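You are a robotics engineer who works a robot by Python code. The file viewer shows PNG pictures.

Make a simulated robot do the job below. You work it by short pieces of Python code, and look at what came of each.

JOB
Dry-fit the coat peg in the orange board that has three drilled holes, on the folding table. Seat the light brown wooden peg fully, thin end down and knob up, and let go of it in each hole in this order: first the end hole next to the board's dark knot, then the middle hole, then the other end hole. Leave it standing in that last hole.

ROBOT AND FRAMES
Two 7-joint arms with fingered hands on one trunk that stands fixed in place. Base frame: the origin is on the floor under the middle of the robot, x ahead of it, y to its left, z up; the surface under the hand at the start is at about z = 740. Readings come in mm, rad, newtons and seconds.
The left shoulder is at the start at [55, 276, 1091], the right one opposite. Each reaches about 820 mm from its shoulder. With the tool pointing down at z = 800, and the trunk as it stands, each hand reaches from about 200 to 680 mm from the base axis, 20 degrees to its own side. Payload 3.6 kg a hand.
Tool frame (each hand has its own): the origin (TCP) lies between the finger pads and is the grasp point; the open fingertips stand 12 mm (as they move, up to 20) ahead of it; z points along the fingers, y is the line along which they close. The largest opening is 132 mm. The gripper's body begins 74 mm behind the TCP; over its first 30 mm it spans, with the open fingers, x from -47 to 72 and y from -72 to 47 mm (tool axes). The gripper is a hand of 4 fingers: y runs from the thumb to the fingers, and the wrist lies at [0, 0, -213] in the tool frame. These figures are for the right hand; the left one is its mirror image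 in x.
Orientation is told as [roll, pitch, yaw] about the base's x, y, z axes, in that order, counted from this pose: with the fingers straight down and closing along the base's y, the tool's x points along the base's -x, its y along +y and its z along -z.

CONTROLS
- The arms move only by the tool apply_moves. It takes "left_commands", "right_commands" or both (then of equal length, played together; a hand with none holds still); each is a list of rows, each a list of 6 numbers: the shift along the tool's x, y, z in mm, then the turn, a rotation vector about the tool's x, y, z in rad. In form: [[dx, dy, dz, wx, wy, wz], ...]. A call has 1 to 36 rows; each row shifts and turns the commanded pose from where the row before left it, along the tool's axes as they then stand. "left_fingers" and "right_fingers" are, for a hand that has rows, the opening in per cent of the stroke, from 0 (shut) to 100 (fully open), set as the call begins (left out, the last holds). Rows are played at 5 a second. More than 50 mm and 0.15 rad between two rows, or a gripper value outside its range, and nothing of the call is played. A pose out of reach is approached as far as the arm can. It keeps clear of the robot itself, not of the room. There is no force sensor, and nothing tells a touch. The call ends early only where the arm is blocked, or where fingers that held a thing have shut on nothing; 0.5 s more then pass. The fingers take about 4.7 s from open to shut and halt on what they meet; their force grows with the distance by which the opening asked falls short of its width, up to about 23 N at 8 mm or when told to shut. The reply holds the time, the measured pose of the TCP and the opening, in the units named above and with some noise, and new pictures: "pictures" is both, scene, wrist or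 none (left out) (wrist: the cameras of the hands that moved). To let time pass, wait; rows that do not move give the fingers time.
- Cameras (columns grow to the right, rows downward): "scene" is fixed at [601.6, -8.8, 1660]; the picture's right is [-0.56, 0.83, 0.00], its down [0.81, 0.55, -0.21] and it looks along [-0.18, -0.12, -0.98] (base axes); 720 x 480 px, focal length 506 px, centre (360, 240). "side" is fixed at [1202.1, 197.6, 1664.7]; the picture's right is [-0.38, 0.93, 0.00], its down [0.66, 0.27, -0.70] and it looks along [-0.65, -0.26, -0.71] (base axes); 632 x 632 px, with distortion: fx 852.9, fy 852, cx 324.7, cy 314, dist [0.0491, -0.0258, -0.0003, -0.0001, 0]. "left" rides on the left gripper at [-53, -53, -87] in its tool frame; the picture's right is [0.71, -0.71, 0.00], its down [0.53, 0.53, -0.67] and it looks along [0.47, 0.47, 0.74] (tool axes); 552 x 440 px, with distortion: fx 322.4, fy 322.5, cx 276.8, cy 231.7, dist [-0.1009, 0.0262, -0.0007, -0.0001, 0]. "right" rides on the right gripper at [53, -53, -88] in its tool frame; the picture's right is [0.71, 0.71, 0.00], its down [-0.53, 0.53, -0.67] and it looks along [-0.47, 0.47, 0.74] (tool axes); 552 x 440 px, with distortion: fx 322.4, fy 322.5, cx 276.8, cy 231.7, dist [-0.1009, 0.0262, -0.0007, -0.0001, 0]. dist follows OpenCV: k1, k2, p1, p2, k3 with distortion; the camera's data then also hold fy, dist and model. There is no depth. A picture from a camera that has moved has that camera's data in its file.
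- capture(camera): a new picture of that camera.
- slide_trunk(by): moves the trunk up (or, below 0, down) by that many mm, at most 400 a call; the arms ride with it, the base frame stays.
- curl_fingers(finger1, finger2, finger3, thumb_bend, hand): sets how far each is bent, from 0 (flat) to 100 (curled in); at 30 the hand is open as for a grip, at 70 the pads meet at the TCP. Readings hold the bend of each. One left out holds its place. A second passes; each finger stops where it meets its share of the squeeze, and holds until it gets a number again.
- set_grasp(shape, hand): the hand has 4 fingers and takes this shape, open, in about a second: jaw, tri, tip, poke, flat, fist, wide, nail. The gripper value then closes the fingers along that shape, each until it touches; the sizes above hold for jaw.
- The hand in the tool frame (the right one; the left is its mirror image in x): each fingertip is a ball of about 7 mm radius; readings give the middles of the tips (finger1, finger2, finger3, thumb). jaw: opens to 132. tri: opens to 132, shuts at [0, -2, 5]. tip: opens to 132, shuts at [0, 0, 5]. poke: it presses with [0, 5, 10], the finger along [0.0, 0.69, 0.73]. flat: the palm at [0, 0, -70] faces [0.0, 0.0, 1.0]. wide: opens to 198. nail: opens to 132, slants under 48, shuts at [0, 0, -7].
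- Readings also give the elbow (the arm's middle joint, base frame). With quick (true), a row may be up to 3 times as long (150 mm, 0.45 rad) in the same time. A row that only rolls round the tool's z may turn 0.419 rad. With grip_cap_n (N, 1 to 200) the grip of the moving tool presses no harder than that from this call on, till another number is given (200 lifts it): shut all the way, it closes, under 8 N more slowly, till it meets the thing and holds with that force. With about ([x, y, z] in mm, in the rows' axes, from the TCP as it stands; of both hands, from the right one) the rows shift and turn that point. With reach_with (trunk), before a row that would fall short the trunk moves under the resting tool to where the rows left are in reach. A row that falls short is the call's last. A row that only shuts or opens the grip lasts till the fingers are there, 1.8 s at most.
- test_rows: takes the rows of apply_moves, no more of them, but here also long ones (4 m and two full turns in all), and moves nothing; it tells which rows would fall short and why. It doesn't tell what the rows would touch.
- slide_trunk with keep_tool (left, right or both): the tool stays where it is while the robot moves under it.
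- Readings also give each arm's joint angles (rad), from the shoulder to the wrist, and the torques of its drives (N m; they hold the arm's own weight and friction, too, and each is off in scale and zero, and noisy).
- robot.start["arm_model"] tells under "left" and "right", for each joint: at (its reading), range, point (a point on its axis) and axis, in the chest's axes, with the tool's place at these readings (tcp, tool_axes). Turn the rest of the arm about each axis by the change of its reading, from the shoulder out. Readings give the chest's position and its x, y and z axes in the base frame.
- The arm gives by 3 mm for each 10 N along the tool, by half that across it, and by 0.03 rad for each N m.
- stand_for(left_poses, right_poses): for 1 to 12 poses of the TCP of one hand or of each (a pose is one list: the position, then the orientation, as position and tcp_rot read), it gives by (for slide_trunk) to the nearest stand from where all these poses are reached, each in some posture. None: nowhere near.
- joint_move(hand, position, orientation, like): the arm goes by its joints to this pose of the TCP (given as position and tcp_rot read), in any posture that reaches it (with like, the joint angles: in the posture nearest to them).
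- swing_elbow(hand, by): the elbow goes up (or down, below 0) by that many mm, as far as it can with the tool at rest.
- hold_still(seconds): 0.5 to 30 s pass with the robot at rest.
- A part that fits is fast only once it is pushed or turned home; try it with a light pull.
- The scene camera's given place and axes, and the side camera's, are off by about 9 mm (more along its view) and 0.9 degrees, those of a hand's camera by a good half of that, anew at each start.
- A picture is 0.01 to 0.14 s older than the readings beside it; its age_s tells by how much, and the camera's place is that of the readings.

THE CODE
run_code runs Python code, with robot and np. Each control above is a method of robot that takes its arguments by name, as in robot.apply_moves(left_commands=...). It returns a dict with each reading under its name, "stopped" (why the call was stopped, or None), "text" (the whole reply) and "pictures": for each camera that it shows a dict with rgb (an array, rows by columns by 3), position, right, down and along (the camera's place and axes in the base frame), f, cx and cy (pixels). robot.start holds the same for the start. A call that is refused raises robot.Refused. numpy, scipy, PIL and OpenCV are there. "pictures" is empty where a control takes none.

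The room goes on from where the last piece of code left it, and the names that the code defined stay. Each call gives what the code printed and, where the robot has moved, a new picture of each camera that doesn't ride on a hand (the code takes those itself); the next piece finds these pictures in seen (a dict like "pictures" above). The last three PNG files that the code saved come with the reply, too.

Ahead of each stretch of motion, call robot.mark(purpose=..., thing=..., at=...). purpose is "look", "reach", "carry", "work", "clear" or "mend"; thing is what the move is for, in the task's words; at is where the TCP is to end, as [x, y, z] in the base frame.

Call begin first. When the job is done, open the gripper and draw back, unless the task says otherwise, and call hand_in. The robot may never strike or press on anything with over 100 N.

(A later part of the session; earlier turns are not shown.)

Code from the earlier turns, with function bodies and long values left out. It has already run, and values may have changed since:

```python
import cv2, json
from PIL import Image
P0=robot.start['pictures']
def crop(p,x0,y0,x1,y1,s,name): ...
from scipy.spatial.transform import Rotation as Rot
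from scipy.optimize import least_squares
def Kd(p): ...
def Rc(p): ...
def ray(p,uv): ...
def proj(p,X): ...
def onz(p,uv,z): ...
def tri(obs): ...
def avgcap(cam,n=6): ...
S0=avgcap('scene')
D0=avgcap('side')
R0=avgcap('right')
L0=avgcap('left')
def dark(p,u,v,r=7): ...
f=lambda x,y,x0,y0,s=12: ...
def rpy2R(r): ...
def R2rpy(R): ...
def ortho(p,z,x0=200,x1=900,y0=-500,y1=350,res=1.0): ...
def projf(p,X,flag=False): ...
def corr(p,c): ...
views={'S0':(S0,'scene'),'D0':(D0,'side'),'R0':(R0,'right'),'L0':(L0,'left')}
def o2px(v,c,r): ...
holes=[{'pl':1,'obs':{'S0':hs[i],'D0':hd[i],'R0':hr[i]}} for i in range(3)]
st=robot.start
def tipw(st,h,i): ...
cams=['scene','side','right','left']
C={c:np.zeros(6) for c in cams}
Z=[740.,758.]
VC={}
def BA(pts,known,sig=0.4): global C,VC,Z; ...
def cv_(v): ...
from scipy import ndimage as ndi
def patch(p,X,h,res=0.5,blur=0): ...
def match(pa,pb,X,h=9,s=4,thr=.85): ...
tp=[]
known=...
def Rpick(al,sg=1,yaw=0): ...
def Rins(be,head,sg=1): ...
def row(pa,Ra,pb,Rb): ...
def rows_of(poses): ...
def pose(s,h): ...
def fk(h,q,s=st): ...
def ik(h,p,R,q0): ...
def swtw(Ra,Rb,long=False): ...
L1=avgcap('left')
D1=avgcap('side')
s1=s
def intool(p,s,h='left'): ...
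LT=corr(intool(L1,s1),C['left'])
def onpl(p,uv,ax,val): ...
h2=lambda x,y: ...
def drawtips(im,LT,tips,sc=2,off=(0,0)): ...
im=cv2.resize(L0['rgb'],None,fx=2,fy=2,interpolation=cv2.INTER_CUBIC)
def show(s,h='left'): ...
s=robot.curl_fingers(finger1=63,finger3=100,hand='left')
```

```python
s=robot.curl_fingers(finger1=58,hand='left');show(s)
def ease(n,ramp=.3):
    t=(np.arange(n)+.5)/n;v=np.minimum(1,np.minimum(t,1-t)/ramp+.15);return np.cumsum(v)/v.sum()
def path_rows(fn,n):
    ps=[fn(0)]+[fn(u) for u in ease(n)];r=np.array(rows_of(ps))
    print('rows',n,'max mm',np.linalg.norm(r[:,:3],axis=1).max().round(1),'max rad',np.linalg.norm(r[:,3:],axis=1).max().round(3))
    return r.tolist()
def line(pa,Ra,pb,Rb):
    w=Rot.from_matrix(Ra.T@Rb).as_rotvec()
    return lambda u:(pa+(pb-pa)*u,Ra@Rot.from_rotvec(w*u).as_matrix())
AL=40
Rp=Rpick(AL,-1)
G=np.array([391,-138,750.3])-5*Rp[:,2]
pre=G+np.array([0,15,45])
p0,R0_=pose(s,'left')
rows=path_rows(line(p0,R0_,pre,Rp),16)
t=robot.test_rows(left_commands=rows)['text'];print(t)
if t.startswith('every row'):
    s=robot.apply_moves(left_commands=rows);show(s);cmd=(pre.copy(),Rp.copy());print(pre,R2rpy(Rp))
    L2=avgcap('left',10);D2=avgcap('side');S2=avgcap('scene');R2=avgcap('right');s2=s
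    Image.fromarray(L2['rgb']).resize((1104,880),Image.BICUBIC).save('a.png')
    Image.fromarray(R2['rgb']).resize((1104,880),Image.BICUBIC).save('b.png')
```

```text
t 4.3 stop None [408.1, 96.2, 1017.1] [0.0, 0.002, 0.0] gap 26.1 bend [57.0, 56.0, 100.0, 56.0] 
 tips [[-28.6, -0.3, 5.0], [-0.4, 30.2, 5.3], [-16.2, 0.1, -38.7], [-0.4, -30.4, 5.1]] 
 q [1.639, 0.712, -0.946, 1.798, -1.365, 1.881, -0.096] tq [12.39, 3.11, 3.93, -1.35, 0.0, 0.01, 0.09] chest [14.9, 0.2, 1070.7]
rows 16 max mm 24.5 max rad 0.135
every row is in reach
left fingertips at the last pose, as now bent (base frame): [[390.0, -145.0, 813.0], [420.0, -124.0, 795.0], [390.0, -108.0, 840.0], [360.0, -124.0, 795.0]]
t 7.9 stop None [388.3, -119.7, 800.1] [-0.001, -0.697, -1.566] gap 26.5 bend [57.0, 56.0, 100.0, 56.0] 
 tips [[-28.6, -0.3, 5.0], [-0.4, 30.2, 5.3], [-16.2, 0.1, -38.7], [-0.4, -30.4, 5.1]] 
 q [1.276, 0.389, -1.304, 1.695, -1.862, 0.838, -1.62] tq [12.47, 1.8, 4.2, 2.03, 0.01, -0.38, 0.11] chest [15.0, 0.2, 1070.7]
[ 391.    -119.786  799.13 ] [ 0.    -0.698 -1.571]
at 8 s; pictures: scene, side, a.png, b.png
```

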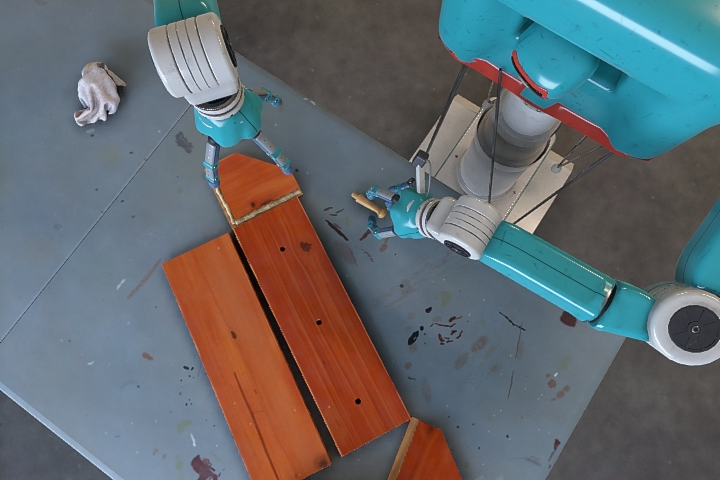

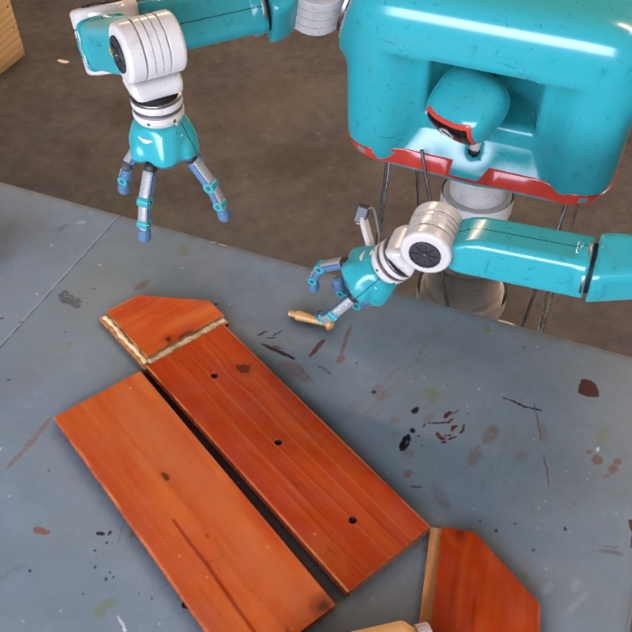

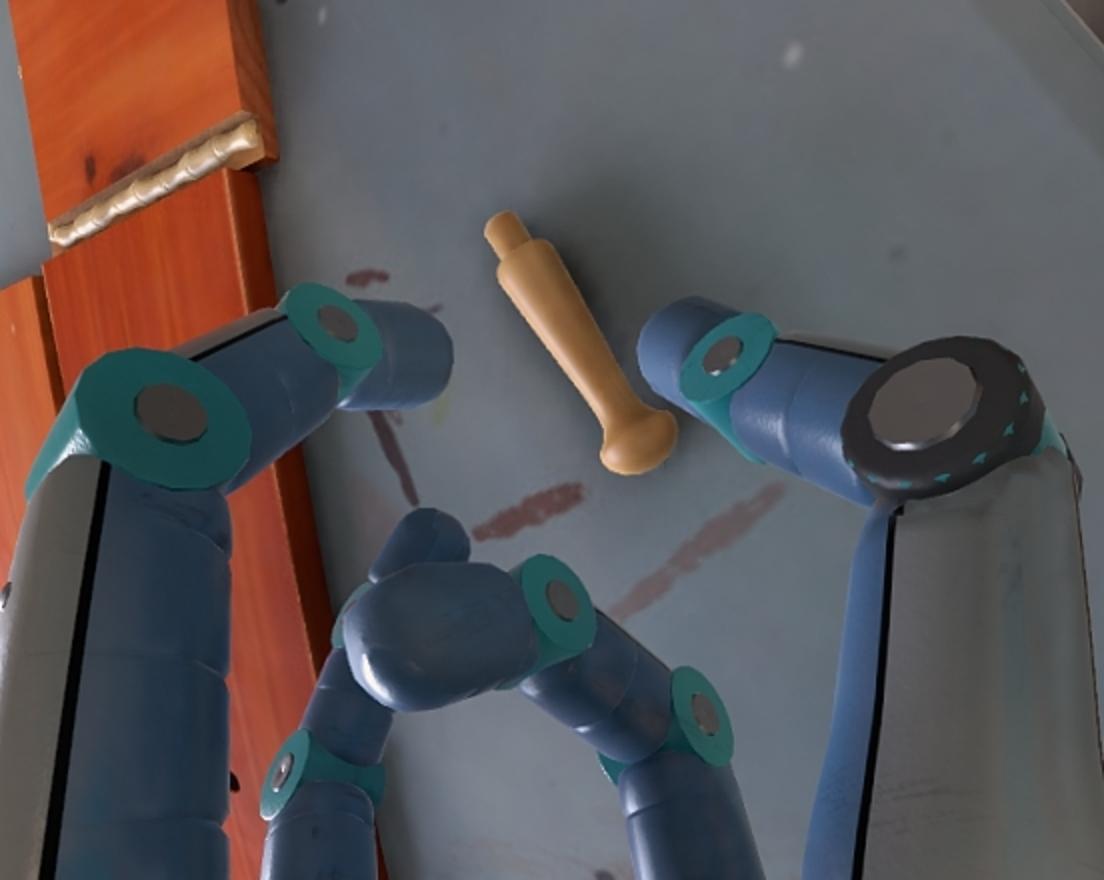

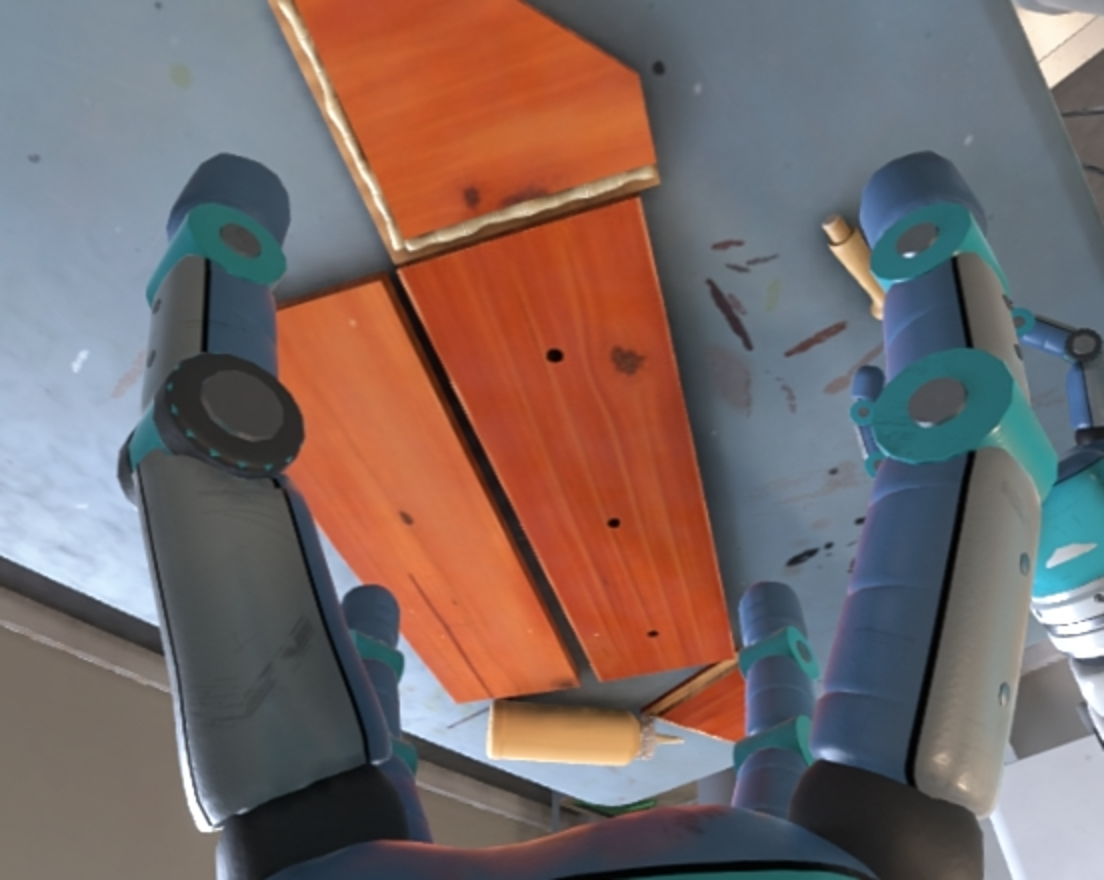

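```python
for p in (P0['right'],R0,R2): print(p['position'],p['along'],p['right'])
for i in range(3):
    p=robot.capture(camera='left')['pictures']['left'];print(p['position'],p['along'],p['right'])
for p,s_ in((L0,st),(L1,s1),(L2,s2)):
    q=intool(p,s_);print(p['position'],q['position'],q['right'],q['down'],q['along'],'fk',fk('left',s_['left_joint angles'],s_)[0],s_['left_position'])
views['L1']=(L1,'left');views['L2']=(L2,'left')
o=[ortho(cv_(v),Z[0],280,520,-340,-40,0.5) for v in ('S0','D0','R0','L2')]
Image.fromarray(np.vstack([np.hstack(o[:2]),np.hstack(o[2:])])).save('c.png')
crop(L2,225,90,365,250,7,'a.png')
```

```text
[ 411.6 -364.  1066.3] [ 0.472  0.472 -0.745] [-0.707  0.707 -0.   ]
[ 411.6 -364.  1066.3] [ 0.472  0.472 -0.745] [-0.707  0.707 -0.   ]
[ 411.7 -363.7 1066.5] [ 0.471  0.472 -0.745] [-0.707  0.707  0.001]
[ 335.9 -105.2  900.6] [ 0.472 -0.115 -0.874] [-0.708  0.542 -0.454]
[ 335.9 -105.2  900.6] [ 0.472 -0.115 -0.874] [-0.708  0.542 -0.454]
[ 335.9 -105.2  900.6] [ 0.472 -0.115 -0.874] [-0.708  0.542 -0.454]
[ 461.4   41.4 1104.1] [-52.321 -54.2   -89.705] [ 0.708 -0.707  0.001] [ 0.526  0.526 -0.668] [0.471 0.473 0.744] fk [ 407.251   95.936 1016.617] [408.9, 95.6, 1014.5]
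[ 459.7   40.6 1105. ] [-51.323 -55.4   -88.403] [ 0.707 -0.708  0.001] [ 0.526  0.524 -0.671] [0.474 0.474 0.742] fk [ 406.688   95.436 1017.926] [408.2, 96.0, 1016.7]
[ 335.9 -105.2  900.6] [-53.202 -52.416 -86.477] [ 0.709 -0.705 -0.002] [ 0.524  0.529 -0.667] [0.471 0.472 0.745] fk [ 388.552 -119.749  800.814] [388.3, -119.7, 800.1]
at 8 s; pictures: c.png, a.png
```

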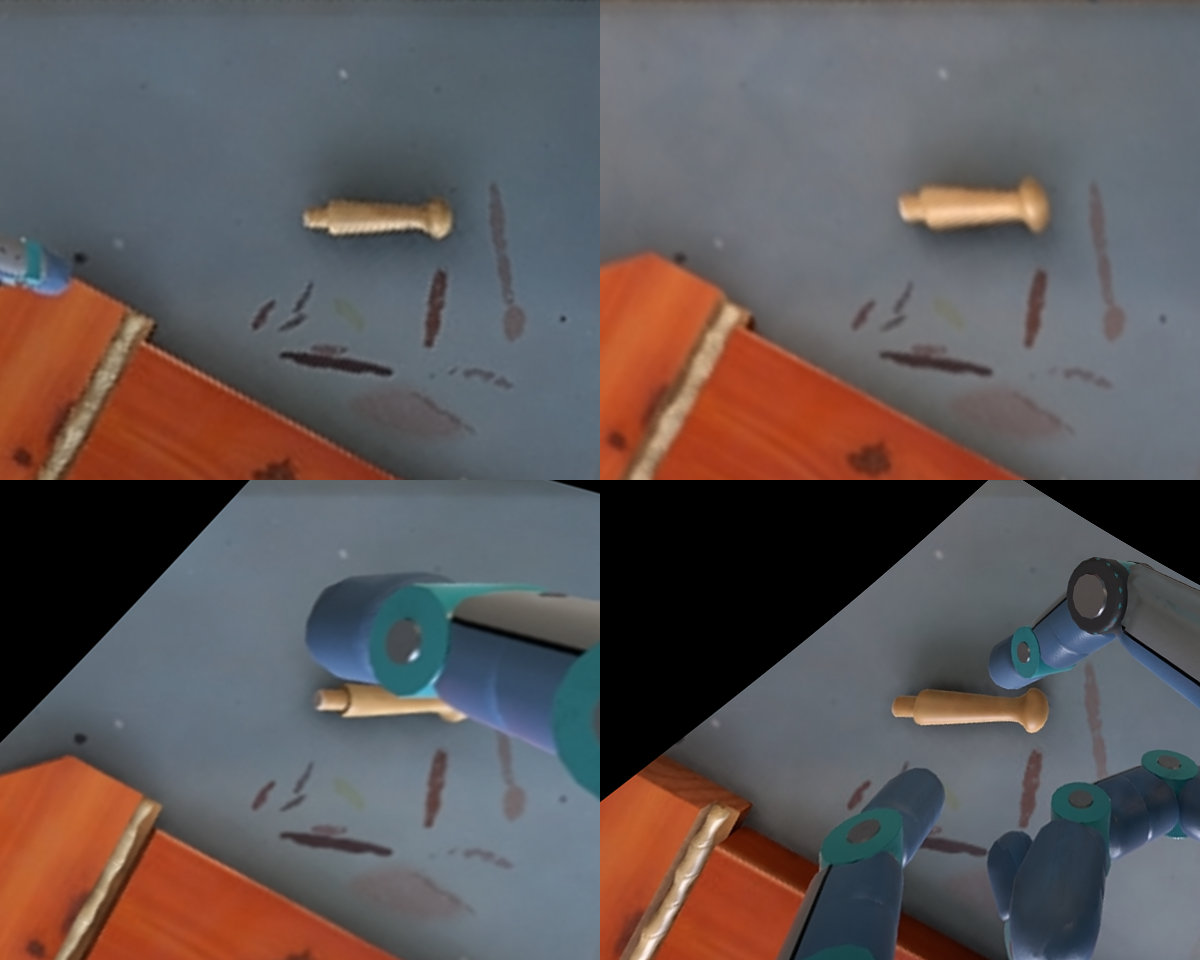

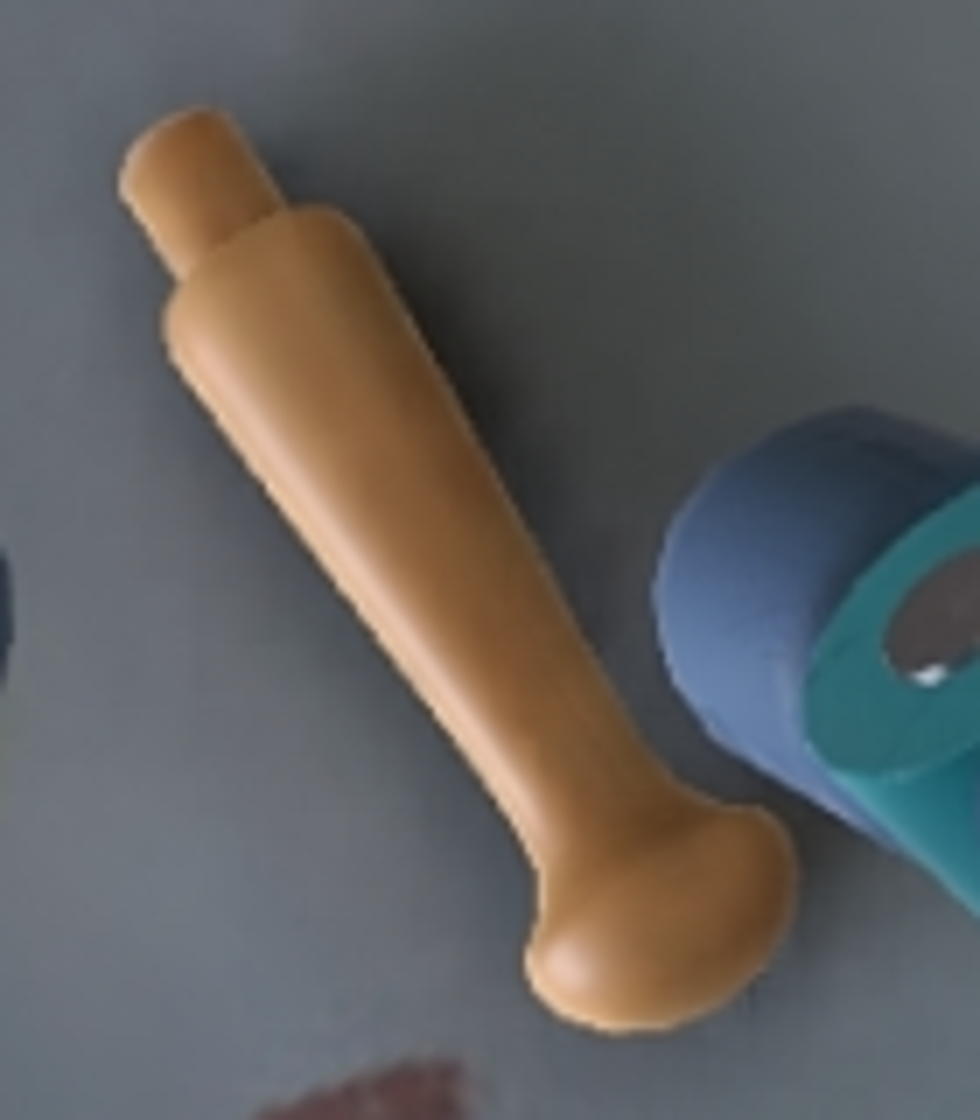

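```python
import inspect
def BA(pts,known,sig=0.25,sv=(.8,.002)):
    global C,Z,VC
    hv=[v for v in views if views[v][1] in('right','left')]
    x0=[np.concatenate([C[c] for c in cams]),Z,np.zeros(6*len(hv))]
    for p in pts:
        v,uv=list(p['obs'].items())[0]; x0.append(onz(cv_(v),uv,Z[p['pl']])[:2])
    x0=np.concatenate(x0);n0=26+6*len(hv)
    idx={v:[i for i,p in enumerate(pts) if v in p['obs']] for v in views}
    ob={v:np.array([pts[i]['obs'][v] for i in idx[v]]) for v in views}
    pl=np.array([p['pl'] for p in pts])
    def res(x,rep=False):
        cc={c:x[6*i:6*i+6] for i,c in enumerate(cams)}
        X=np.c_[x[n0:].reshape(-1,2),x[24:26][pl]];r=[];V={}
        for v,(p,c) in views.items():
            q=corr(p,cc[c])
            if v in hv:
                j=26+6*hv.index(v);q=corr(q,x[j:j+6]);r.append(x[j:j+6]/np.array([sv[0]]*3+[sv[1]]*3))
            V[v]=q
            if len(idx[v]):
                sg=sig*(1 if int(v[1:])<2 else 2)
                e=(projf(q,X[idx[v]])-ob[v]).ravel()/sg
                if rep: print(v,len(idx[v]),'rms px',round(np.sqrt(np.mean(e**2))*sg,2),end='; ')
                r.append(np.sign(e)*np.sqrt(2*(np.sqrt(1+e*e)-1)))
        for v,Xk,uv in known:
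            e=projf(V[v],Xk)[0]-uv;r.append(e/(1.2 if v[0] in 'SD' else 5))
        for c in cams:
            s=1 if c in('scene','side') else .55
            r.append(cc[c]/(s*np.array([6,6,15,.01,.01,.01])))
        r.append([(x[24]-740)/5])
        return np.concatenate(r)
    s=least_squares(res,x0,x_scale='jac');x=s.x;res(x,True)
    sd=np.sqrt(np.diag(np.linalg.inv(s.jac.T@s.jac)))
    C={c:x[6*i:6*i+6] for i,c in enumerate(cams)};Z=list(x[24:26]);VC={v:x[26+6*j:32+6*j] for j,v in enumerate(hv)}
    for p,xy in zip(pts,x[n0:].reshape(-1,2)): p['X']=np.r_[xy,Z[p['pl']]]
    print()
    for i,c in enumerate(cams): print(c,C[c],sd[6*i:6*i+6])
    print('Z',Z,sd[24:26],VC)
extra=[(317,-168.5),(402,-281),(417,-121),(451,-125),(375,-93),(437,-208),(465,-147),(323,-107),(345,-172)]
for x,y in extra:
    X=np.array([x,y,Z[0]]);ob={'D0':projf(cv_('D0'),X)[0]}
    for v in ['S0','R0']:
        m=match(cv_('D0'),cv_(v),X,h=7)
        if m is not None: ob[v]=m
    if len(ob)>1: tp.append({'pl':0,'obs':ob,'X':X})
for p in tp:
    for v in('L1','L2'):
        X=onz(cv_('D0'),p['obs']['D0'],Z[0])
        m=match(cv_('D0'),cv_(v),X,h=7)
        if m is not None:p['obs'][v]=m
BA(tp+holes,known)
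print([h['X'] for h in holes])
# camera in the tool frame from the finger joints
NOM=dict(L0);NOM.update(position=np.array([-53,-53,-87.4]),right=np.array([.7071,-.7071,0]),down=np.array([.526,.526,-.668]),along=np.array([.4725,.4725,.744]))
dirs={'f1':np.array([-1,0,0.]),'f2':np.array([0,1,0.]),'f3':np.array([1,0,0.]),'th':np.array([0,-1,0.])}
side_={'f1':np.array([0,-1,0.]),'f3':np.array([0,-1,0.]),'f2':np.array([-1,0,0.]),'th':np.array([-1,0,0.])}
fo=[('f1',0,0,h2(92,176)),('f2',0,0,h2(274,688)),('f3',0,0,h2(814,692)),('f1',1,1,h2(26,381)),('f2',1,1,h2(250,812)),('f3',1,1,h2(827,812)),
('f1',2,0,h2(460,423)),('f3',2,0,h2(661,570)),('f1',3,1,h2(298,466)),('f3',3,1,h2(751,735))]
def res(x):
    q=corr(NOM,x[:6]);r=[]
    for n,k,w,uv in fo:
        X=dirs[n]*x[8+2*k]+side_[n]*x[6+w]+[0,0,x[9+2*k]];r.append((projf(q,X)[0]-uv)/1.5)
    for X,uv in [([0,73,5],h2(318,632)),([73,0,5],h2(772,635)),([0,30.3,5.2],h2(433,542)),([0,-30.3,5.2],h2(682,350)),([-28.6,0,5],h2(409,357))]:
        r.append((projf(q,X)[0]-uv)/2)
    r.append((x[:6]-C['left'])/np.array([1,1,1,.003,.003,.003]))
    return np.concatenate(r)
sol=least_squares(res,np.r_[C['left'],8,8,69,-14,59,-40,21,-11,38,-33]);print(sol.x,sol.fun)
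LT=corr(NOM,sol.x[:6]);print(LT['position'],corr(NOM,C['left'])['position'])
```

```text
S0 133 rms px 0.11; D0 136 rms px 0.07; R0 36 rms px 0.24; L0 31 rms px 0.07; L1 36 rms px 0.08; L2 9 rms px 0.9; 
scene [-0.843  1.238 15.784 -0.013 -0.014 -0.   ] [1.029 1.524 1.578 0.002 0.001 0.002]
side [ 1.81  -1.817 -1.651 -0.009  0.001 -0.001] [1.978 0.868 2.255 0.001 0.002 0.002]
right [ -2.418  -3.206 -11.258   0.004  -0.      0.006] [1.063 1.11  1.098 0.002 0.002 0.003]
left [ 0.905 -4.077  9.084  0.011 -0.003 -0.002] [0.899 0.926 0.921 0.002 0.002 0.002]
Z [np.float64(741.0020224795926), np.float64(753.5027918050523)] [0.921 0.948] {'R0': array([-0.143, -0.188, -0.105,  0.001, -0.   ,  0.001]), 'L0': array([ 0.174, -0.218,  0.509,  0.   ,  0.   , -0.   ]), 'L1': array([-0.545, -0.778,  0.447,  0.002, -0.001,  0.001]), 'L2': array([ 0.424,  0.757, -0.868, -0.001,  0.001, -0.001])}
[array([ 546.873, -231.308,  753.503]), array([ 616.693, -102.109,  753.503]), array([686.973,  28.06 , 753.503])]
[  2.385  -3.999   9.102   0.011  -0.002  -0.003   6.832   7.224  69.012 -14.005  59.183 -40.377  21.241 -10.557  38.286 -33.22 ] [-0.241  0.144 -0.04   0.1   -0.359 -0.399  0.294 -0.336  0.639 -0.148  0.656  0.952  0.186  0.05   0.395 -0.075 -0.233  0.179 -0.154 -0.288 -0.004
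 -0.356 -0.033 -0.634 -0.181  0.162  0.333  0.267 -0.766  0.256  1.481  0.079  0.018  0.033  0.574 -0.301]
[-49.116 -52.49  -77.956] [-50.213 -51.493 -77.917]
at 8 s; pictures: none, as the robot has not moved
```

```python
def rays(p,uv):
    K,d=Kd(p);n=cv2.undistortPointsIter(np.array(uv,float).reshape(-1,1,2),K,d,None,None,(3,100,1e-10))[:,0]
    v=np.c_[n,np.ones(len(n))]@Rc(p).T;return v/np.linalg.norm(v,axis=1)[:,None]
def contour(p,box,thr,up=6,step=6):
    x0,y0,x1,y1=box;a=p['rgb'][y0:y1,x0:x1].astype(np.float32);g=a[...,0]-a[...,2]
    g=cv2.resize(g,None,fx=up,fy=up,interpolation=cv2.INTER_CUBIC)
    cs,_=cv2.findContours((g>thr).astype(np.uint8),cv2.RETR_EXTERNAL,cv2.CHAIN_APPROX_NONE)
    c=max(cs,key=len)[::step,0];return (c+.5)/up-.5+[x0,y0]
def profile(k):
    rt,Lt,rb,rm,rn,Ln,rk,Lk,Ltop=k
    a=np.radians(np.arange(-45,91,15));hk=Ltop-Lk
    return np.array([(0,0),(0,rt-.8),(.8,rt),(Lt,rt),(Lt,rb),(Lt+4,rb),((Lt+4+Ln)/2,rm),(Ln,rn)]+[(Lk+hk*np.sin(t),rk*np.cos(t)) for t in a])
def sdf(prof,s,r):
    Pq=np.stack([s,r],-1)[...,None,:];A=prof[:-1];B=prof[1:];d=B-A
    t=np.clip(((Pq-A)*d).sum(-1)/(d*d).sum(-1),0,1);dist=np.linalg.norm(Pq-A-t[...,None]*d,axis=-1).min(-1)
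    ins=r<np.interp(s,prof[:,0]+np.arange(len(prof))*1e-6,prof[:,1],left=-1,right=-1)
    return np.where(ins,-dist,dist)
def sil(o,V,T,a,prof):
    w=o-T;wp=w-(w@a)*a;Vp=V-np.outer(V@a,a);t0=-(Vp@wp)/(Vp*Vp).sum(1)
    def ev(t):
        X=w+t[...,None]*V[:,None];s_=X@a;return sdf(prof,s_,np.linalg.norm(X-s_[...,None]*a,axis=-1))
    t=t0[:,None]+np.linspace(-15,15,31);d=ev(t);tb=t[np.arange(len(t)),d.argmin(1)]
    return ev(tb[:,None]+np.linspace(-1,1,21)).min(1)
def unit(v): v=np.array(v,float);return v/np.linalg.norm(v)
cs=[(cv_('L2'),contour(L2,(235,98,345,245),25),.15),(cv_('D0'),contour(D0,(282,300,340,336),22),.5),(cv_('S0'),contour(S0,(345,185,392,222),15),.6)]
cs=[(p,c,rays(p,c),sg) for p,c,sg in cs]
def res(x):
    T=x[:3];a=unit([x[3],1,x[4]]);k=x[5:14];pr=profile(k)
    r=[(sil(p['position'],V,T,a,pr)-b)/sg for (p,c,V,sg),b in zip(cs,[0,x[14],x[15]])]
    r.append([((T+a*k[1])[2]-k[2]-Z[0])/.1,((T+a*k[7])[2]-k[6]-Z[0])/.1])
    return np.concatenate(r)
sol=least_squares(res,[390.6,-186,749,0,.03,4.7,11,8.3,7,5.4,56,10,66,73,0,0],loss='soft_l1',diff_step=None,x_scale=[1,1,1,.02,.02]+[1]*11)
x=sol.x;print(x,np.sqrt(np.mean(sol.fun**2)))
PK=x[5:14];PROF=profile(PK);T0=x[:3];A0=unit([x[3],1,x[4]])
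def pegmask(p,T,a,box,sc,prof=None):
    prof=PROF if prof is None else prof
    x0,y0,x1,y1=box;m=np.zeros(((y1-y0)*sc,(x1-x0)*sc),np.uint8)
    e1=unit(np.cross(a,[.3,.5,.7]));e2=np.cross(a,e1);th=np.linspace(0,2*np.pi,48,endpoint=False);ring=np.outer(np.cos(th),e1)+np.outer(np.sin(th),e2)
    U=[((projf(p,T+a*s_+r*ring)+.5-[x0,y0])*sc-.5) for s_,r in prof]
    for u,v in zip(U[:-1],U[1:]):
        cv2.fillConvexPoly(m,cv2.convexHull(np.round(np.r_[u,v]*16).astype(np.int32)),255,shift=4)
    return m
def over(p,T,a,box,sc,name=None,marks=()):
    x0,y0,x1,y1=box;im=cv2.resize(p['rgb'][y0:y1,x0:x1],None,fx=sc,fy=sc,interpolation=cv2.INTER_CUBIC)
    c,_=cv2.findContours(pegmask(p,T,a,box,sc),cv2.RETR_EXTERNAL,cv2.CHAIN_APPROX_NONE);cv2.drawContours(im,c,-1,(0,255,0),1)
    for X in marks:
        u=(projf(p,X)[0]+.5-[x0,y0])*sc-.5;cv2.circle(im,(int(round(u[0])),int(round(u[1]))),1,(0,255,255),-1)
    if name: Image.fromarray(im).save(name)
    return im
over(cv_('L2'),T0,A0,(225,90,365,250),6,'a.png');over(cv_('D0'),T0,A0,(275,290,345,350),10,'b.png');over(cv_('R0'),T0,A0,(395,90,465,170),8,'c.png')
def toolpose(q):
    R=Rc(q)@Rc(LT).T;return q['position']-R@LT['position'],R
tp2=toolpose(cv_('L2'));print(tp2[0],R2rpy(tp2[1]))
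```

```text
[ 390.05  -186.452  748.399    0.014    0.037    4.768   12.304    7.991    6.542    4.966   56.381    9.721   65.921   72.73     0.845    0.538] 0.7494518126908052
[ 389.711 -120.48   800.985] [ 0.002 -0.696 -1.571]
at 8 s; pictures: a.png, b.png, c.png
```

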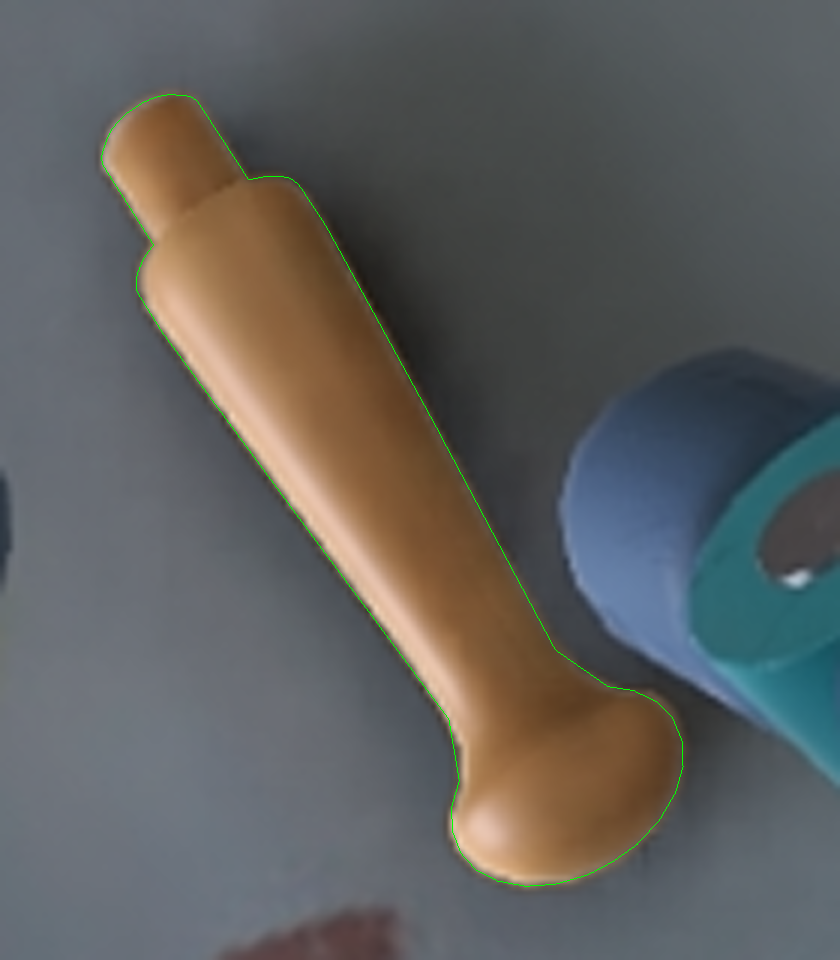

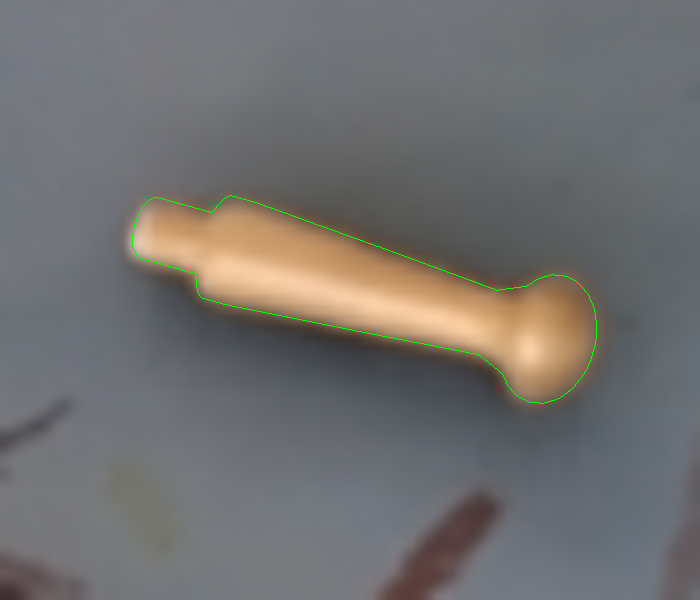

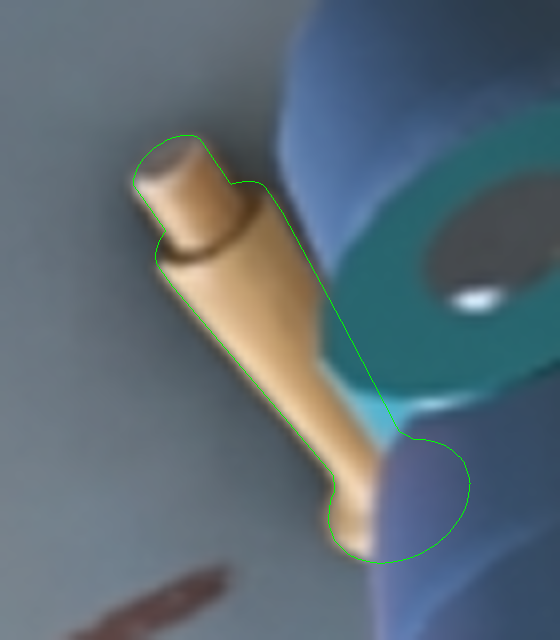

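```python
Rg=Rpick(AL,-1,yaw=-0.8)
G=T0+A0*49+[0,0,.5]-5*Rg[:,2];print(G)
rows=path_rows(line(tp2[0],tp2[1],G,Rg),7)
robot.mark(purpose='reach',thing='light brown wooden peg',at=G.tolist())
s=robot.apply_moves(left_commands=rows);show(s)
L3=avgcap('left');D3=avgcap('side');s3=s
views['L3']=(L3,'left')
t_=toolpose(cv_('L3'));print(t_[0],R2rpy(t_[1]))
over(cv_('L3'),T0,A0,(0,0,552,440),2,'a.png');over(corr(D3,C['side']),T0,A0,(265,260,385,360),8,'b.png')
o=[ortho(cv_(v),Z[0],300,480,-280,-60,0.33) for v in ('L2','L3')]
Image.fromarray(np.hstack(o)).save('c.png')
```

```text
[ 390.782 -134.276  754.526]
rows 7 max mm 8.8 max rad 0.003
t 9.5 stop None [391.4, -134.8, 752.8] [-0.003, -0.698, -1.584] gap 26.5 bend [57.0, 56.0, 100.0, 56.0] 
 tips [[-28.6, -0.3, 5.0], [0.0, 30.5, 4.7], [-16.2, 0.1, -38.7], [-0.4, -30.4, 5.1]] 
 q [1.22, 0.307, -1.354, 1.56, -1.871, 0.773, -1.714] tq [12.09, 1.35, 4.06, 2.21, 0.01, -0.39, 0.14] chest [14.8, 0.2, 1070.7]
[ 389.917 -136.909  753.495] [-0.003 -0.696 -1.585]
at 10 s; pictures: scene, side, a.png, b.png, c.png
```

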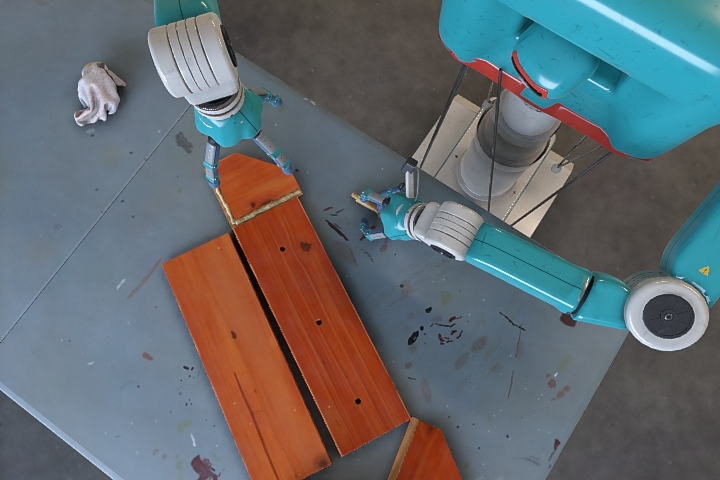

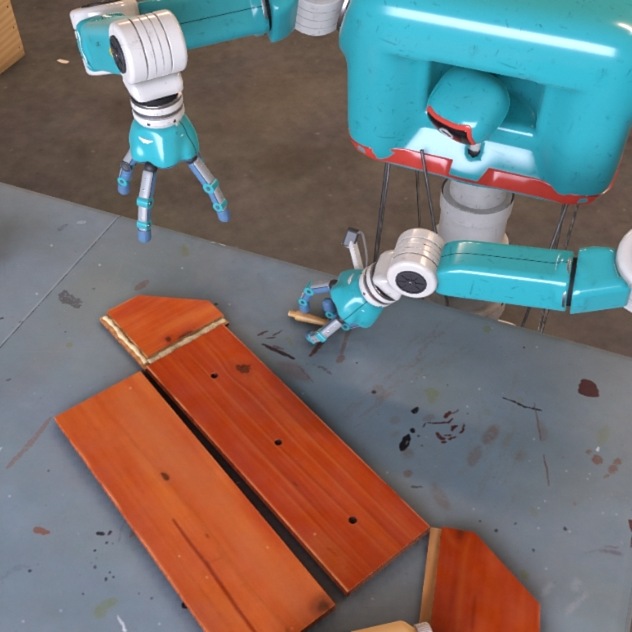

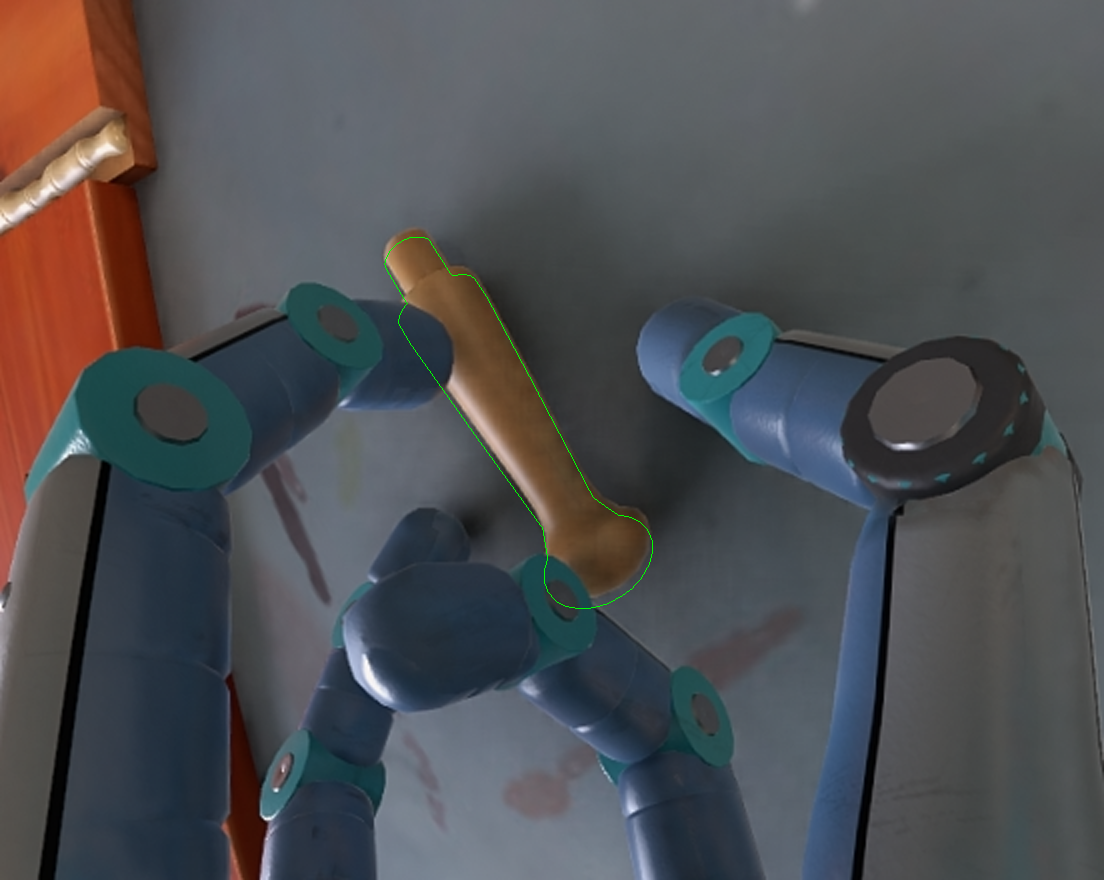

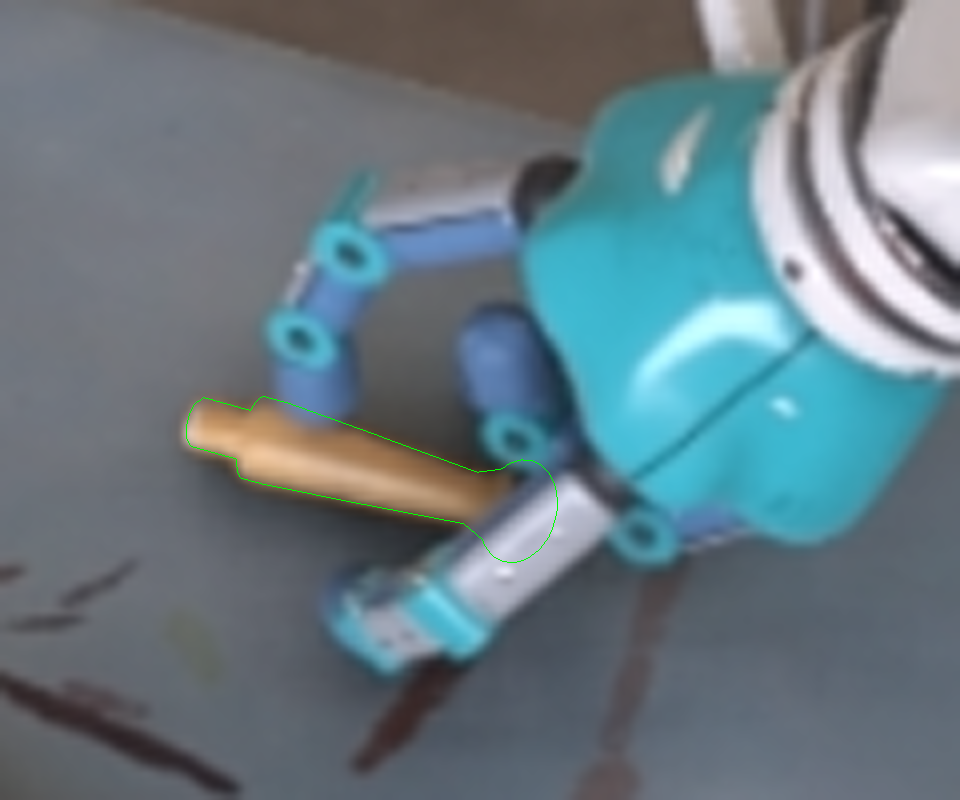

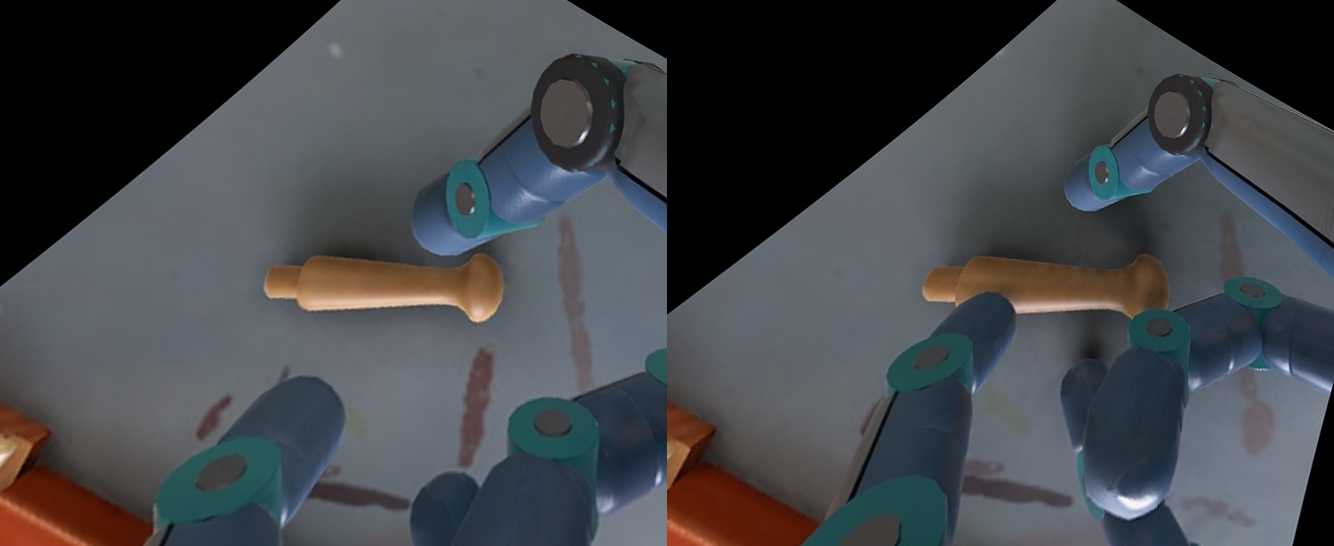

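```python
def valid(p,c,r=3):
    # contour points whose neighbourhood holds no finger (blue / teal)
    a=p['rgb'].astype(int);fing=((a[...,2]-a[...,0])>0.33*a[...,2])&(a[...,2]-a[...,0]>18)
    fing=ndi.binary_dilation(fing,iterations=r);i=np.round(c).astype(int)
    return ~fing[i[:,1],i[:,0]]
c3=contour(L3,(180,105,340,310),18);c3=c3[valid(L3,c3,4)]
mk=[]
for x,y,h in [(421,-121,9),(447,-125,9),(377,-93,9),(439,-207,7),(462,-148,8),(372,-222,6),(445,-83,8),(440,-162,6)]:
    X=np.array([x,y,Z[0]]);m=match(cv_('L2'),cv_('L3'),X,h=h,s=4,thr=.8)
    if m is None: m=match(cv_('D0'),cv_('L3'),X,h=h,s=4,thr=.8)
    if m is not None: mk.append((X,m))
print(len(mk))
b3=corr(L3,C['left'])
def res(x):
    q=corr(b3,x);return np.r_[sil(q['position'],rays(q,c3),T0,A0,PROF)/.5,np.concatenate([projf(q,X)[0]-m for X,m in mk])/.7,x/np.array([1.5]*3+[.003]*3)]
sol=least_squares(res,np.zeros(6),loss='soft_l1',x_scale=[1]*3+[.003]*3);VC['L3']=sol.x;print(sol.x,sol.fun[len(c3):])
t3=toolpose(cv_('L3'));print(t3[0],R2rpy(t3[1]))
Tt=t3[1].T@(T0-t3[0]);At=t3[1].T@A0;sp=(np.array([0,0,5])-Tt)@At;print('pinch at s',sp,'axis point',Tt+At*sp,'pinch z',(t3[0]+5*t3[1][:,2]))
a=np.hstack([cv2.resize(p['rgb'][245:300,175:245],None,fx=8,fy=8,interpolation=cv2.INTER_CUBIC) for p in (L2,L3)]);Image.fromarray(np.clip(a*1.6,0,255).astype(np.uint8)).save('a.png')
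```

```text
3
[ 0.094  1.46  -0.678 -0.002  0.003 -0.002] [ 2.792  4.618  0.106 -1.013 -0.003  3.119  0.063  0.974 -0.452 -0.556  0.874 -0.527]
[ 390.229 -135.261  754.185] [-0.005 -0.694 -1.581]
pinch at s 48.02997367362372 axis point [0.119 0.55  5.134] pinch z [ 390.174 -138.458  750.341]
at 10 s; pictures: a.png
```

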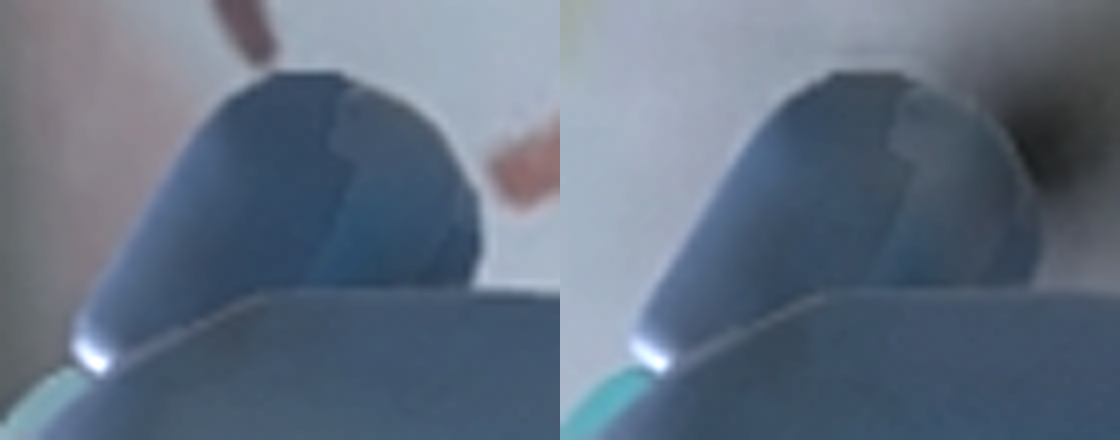

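```python
s=robot.curl_fingers(finger2=70,thumb_bend=70,hand='left');show(s)
L4=avgcap('left');D4=avgcap('side');s4=s
def LTv(p): q=dict(LT);q['rgb']=p['rgb'];return q
over(LTv(L4),Tt,At,(0,0,552,440),2,'a.png');over(corr(D4,C['side']),T0,A0,(265,260,385,360),8,'b.png')
```

```text
t 10.8 stop None [392.4, -134.7, 755.1] [0.001, -0.7, -1.589] gap 13.3 bend [57.0, 62.0, 100.0, 71.0] 
 tips [[-28.6, -0.3, 5.0], [1.2, 17.7, 8.4], [-16.2, 0.1, -38.7], [-0.4, -1.3, 4.2]] 
 q [1.223, 0.311, -1.353, 1.566, -1.874, 0.771, -1.71] tq [10.58, 1.88, 2.85, 1.52, 0.19, 0.05, 0.05] chest [14.5, 0.2, 1070.7]
at 11 s; pictures: scene, side, a.png, b.png
```

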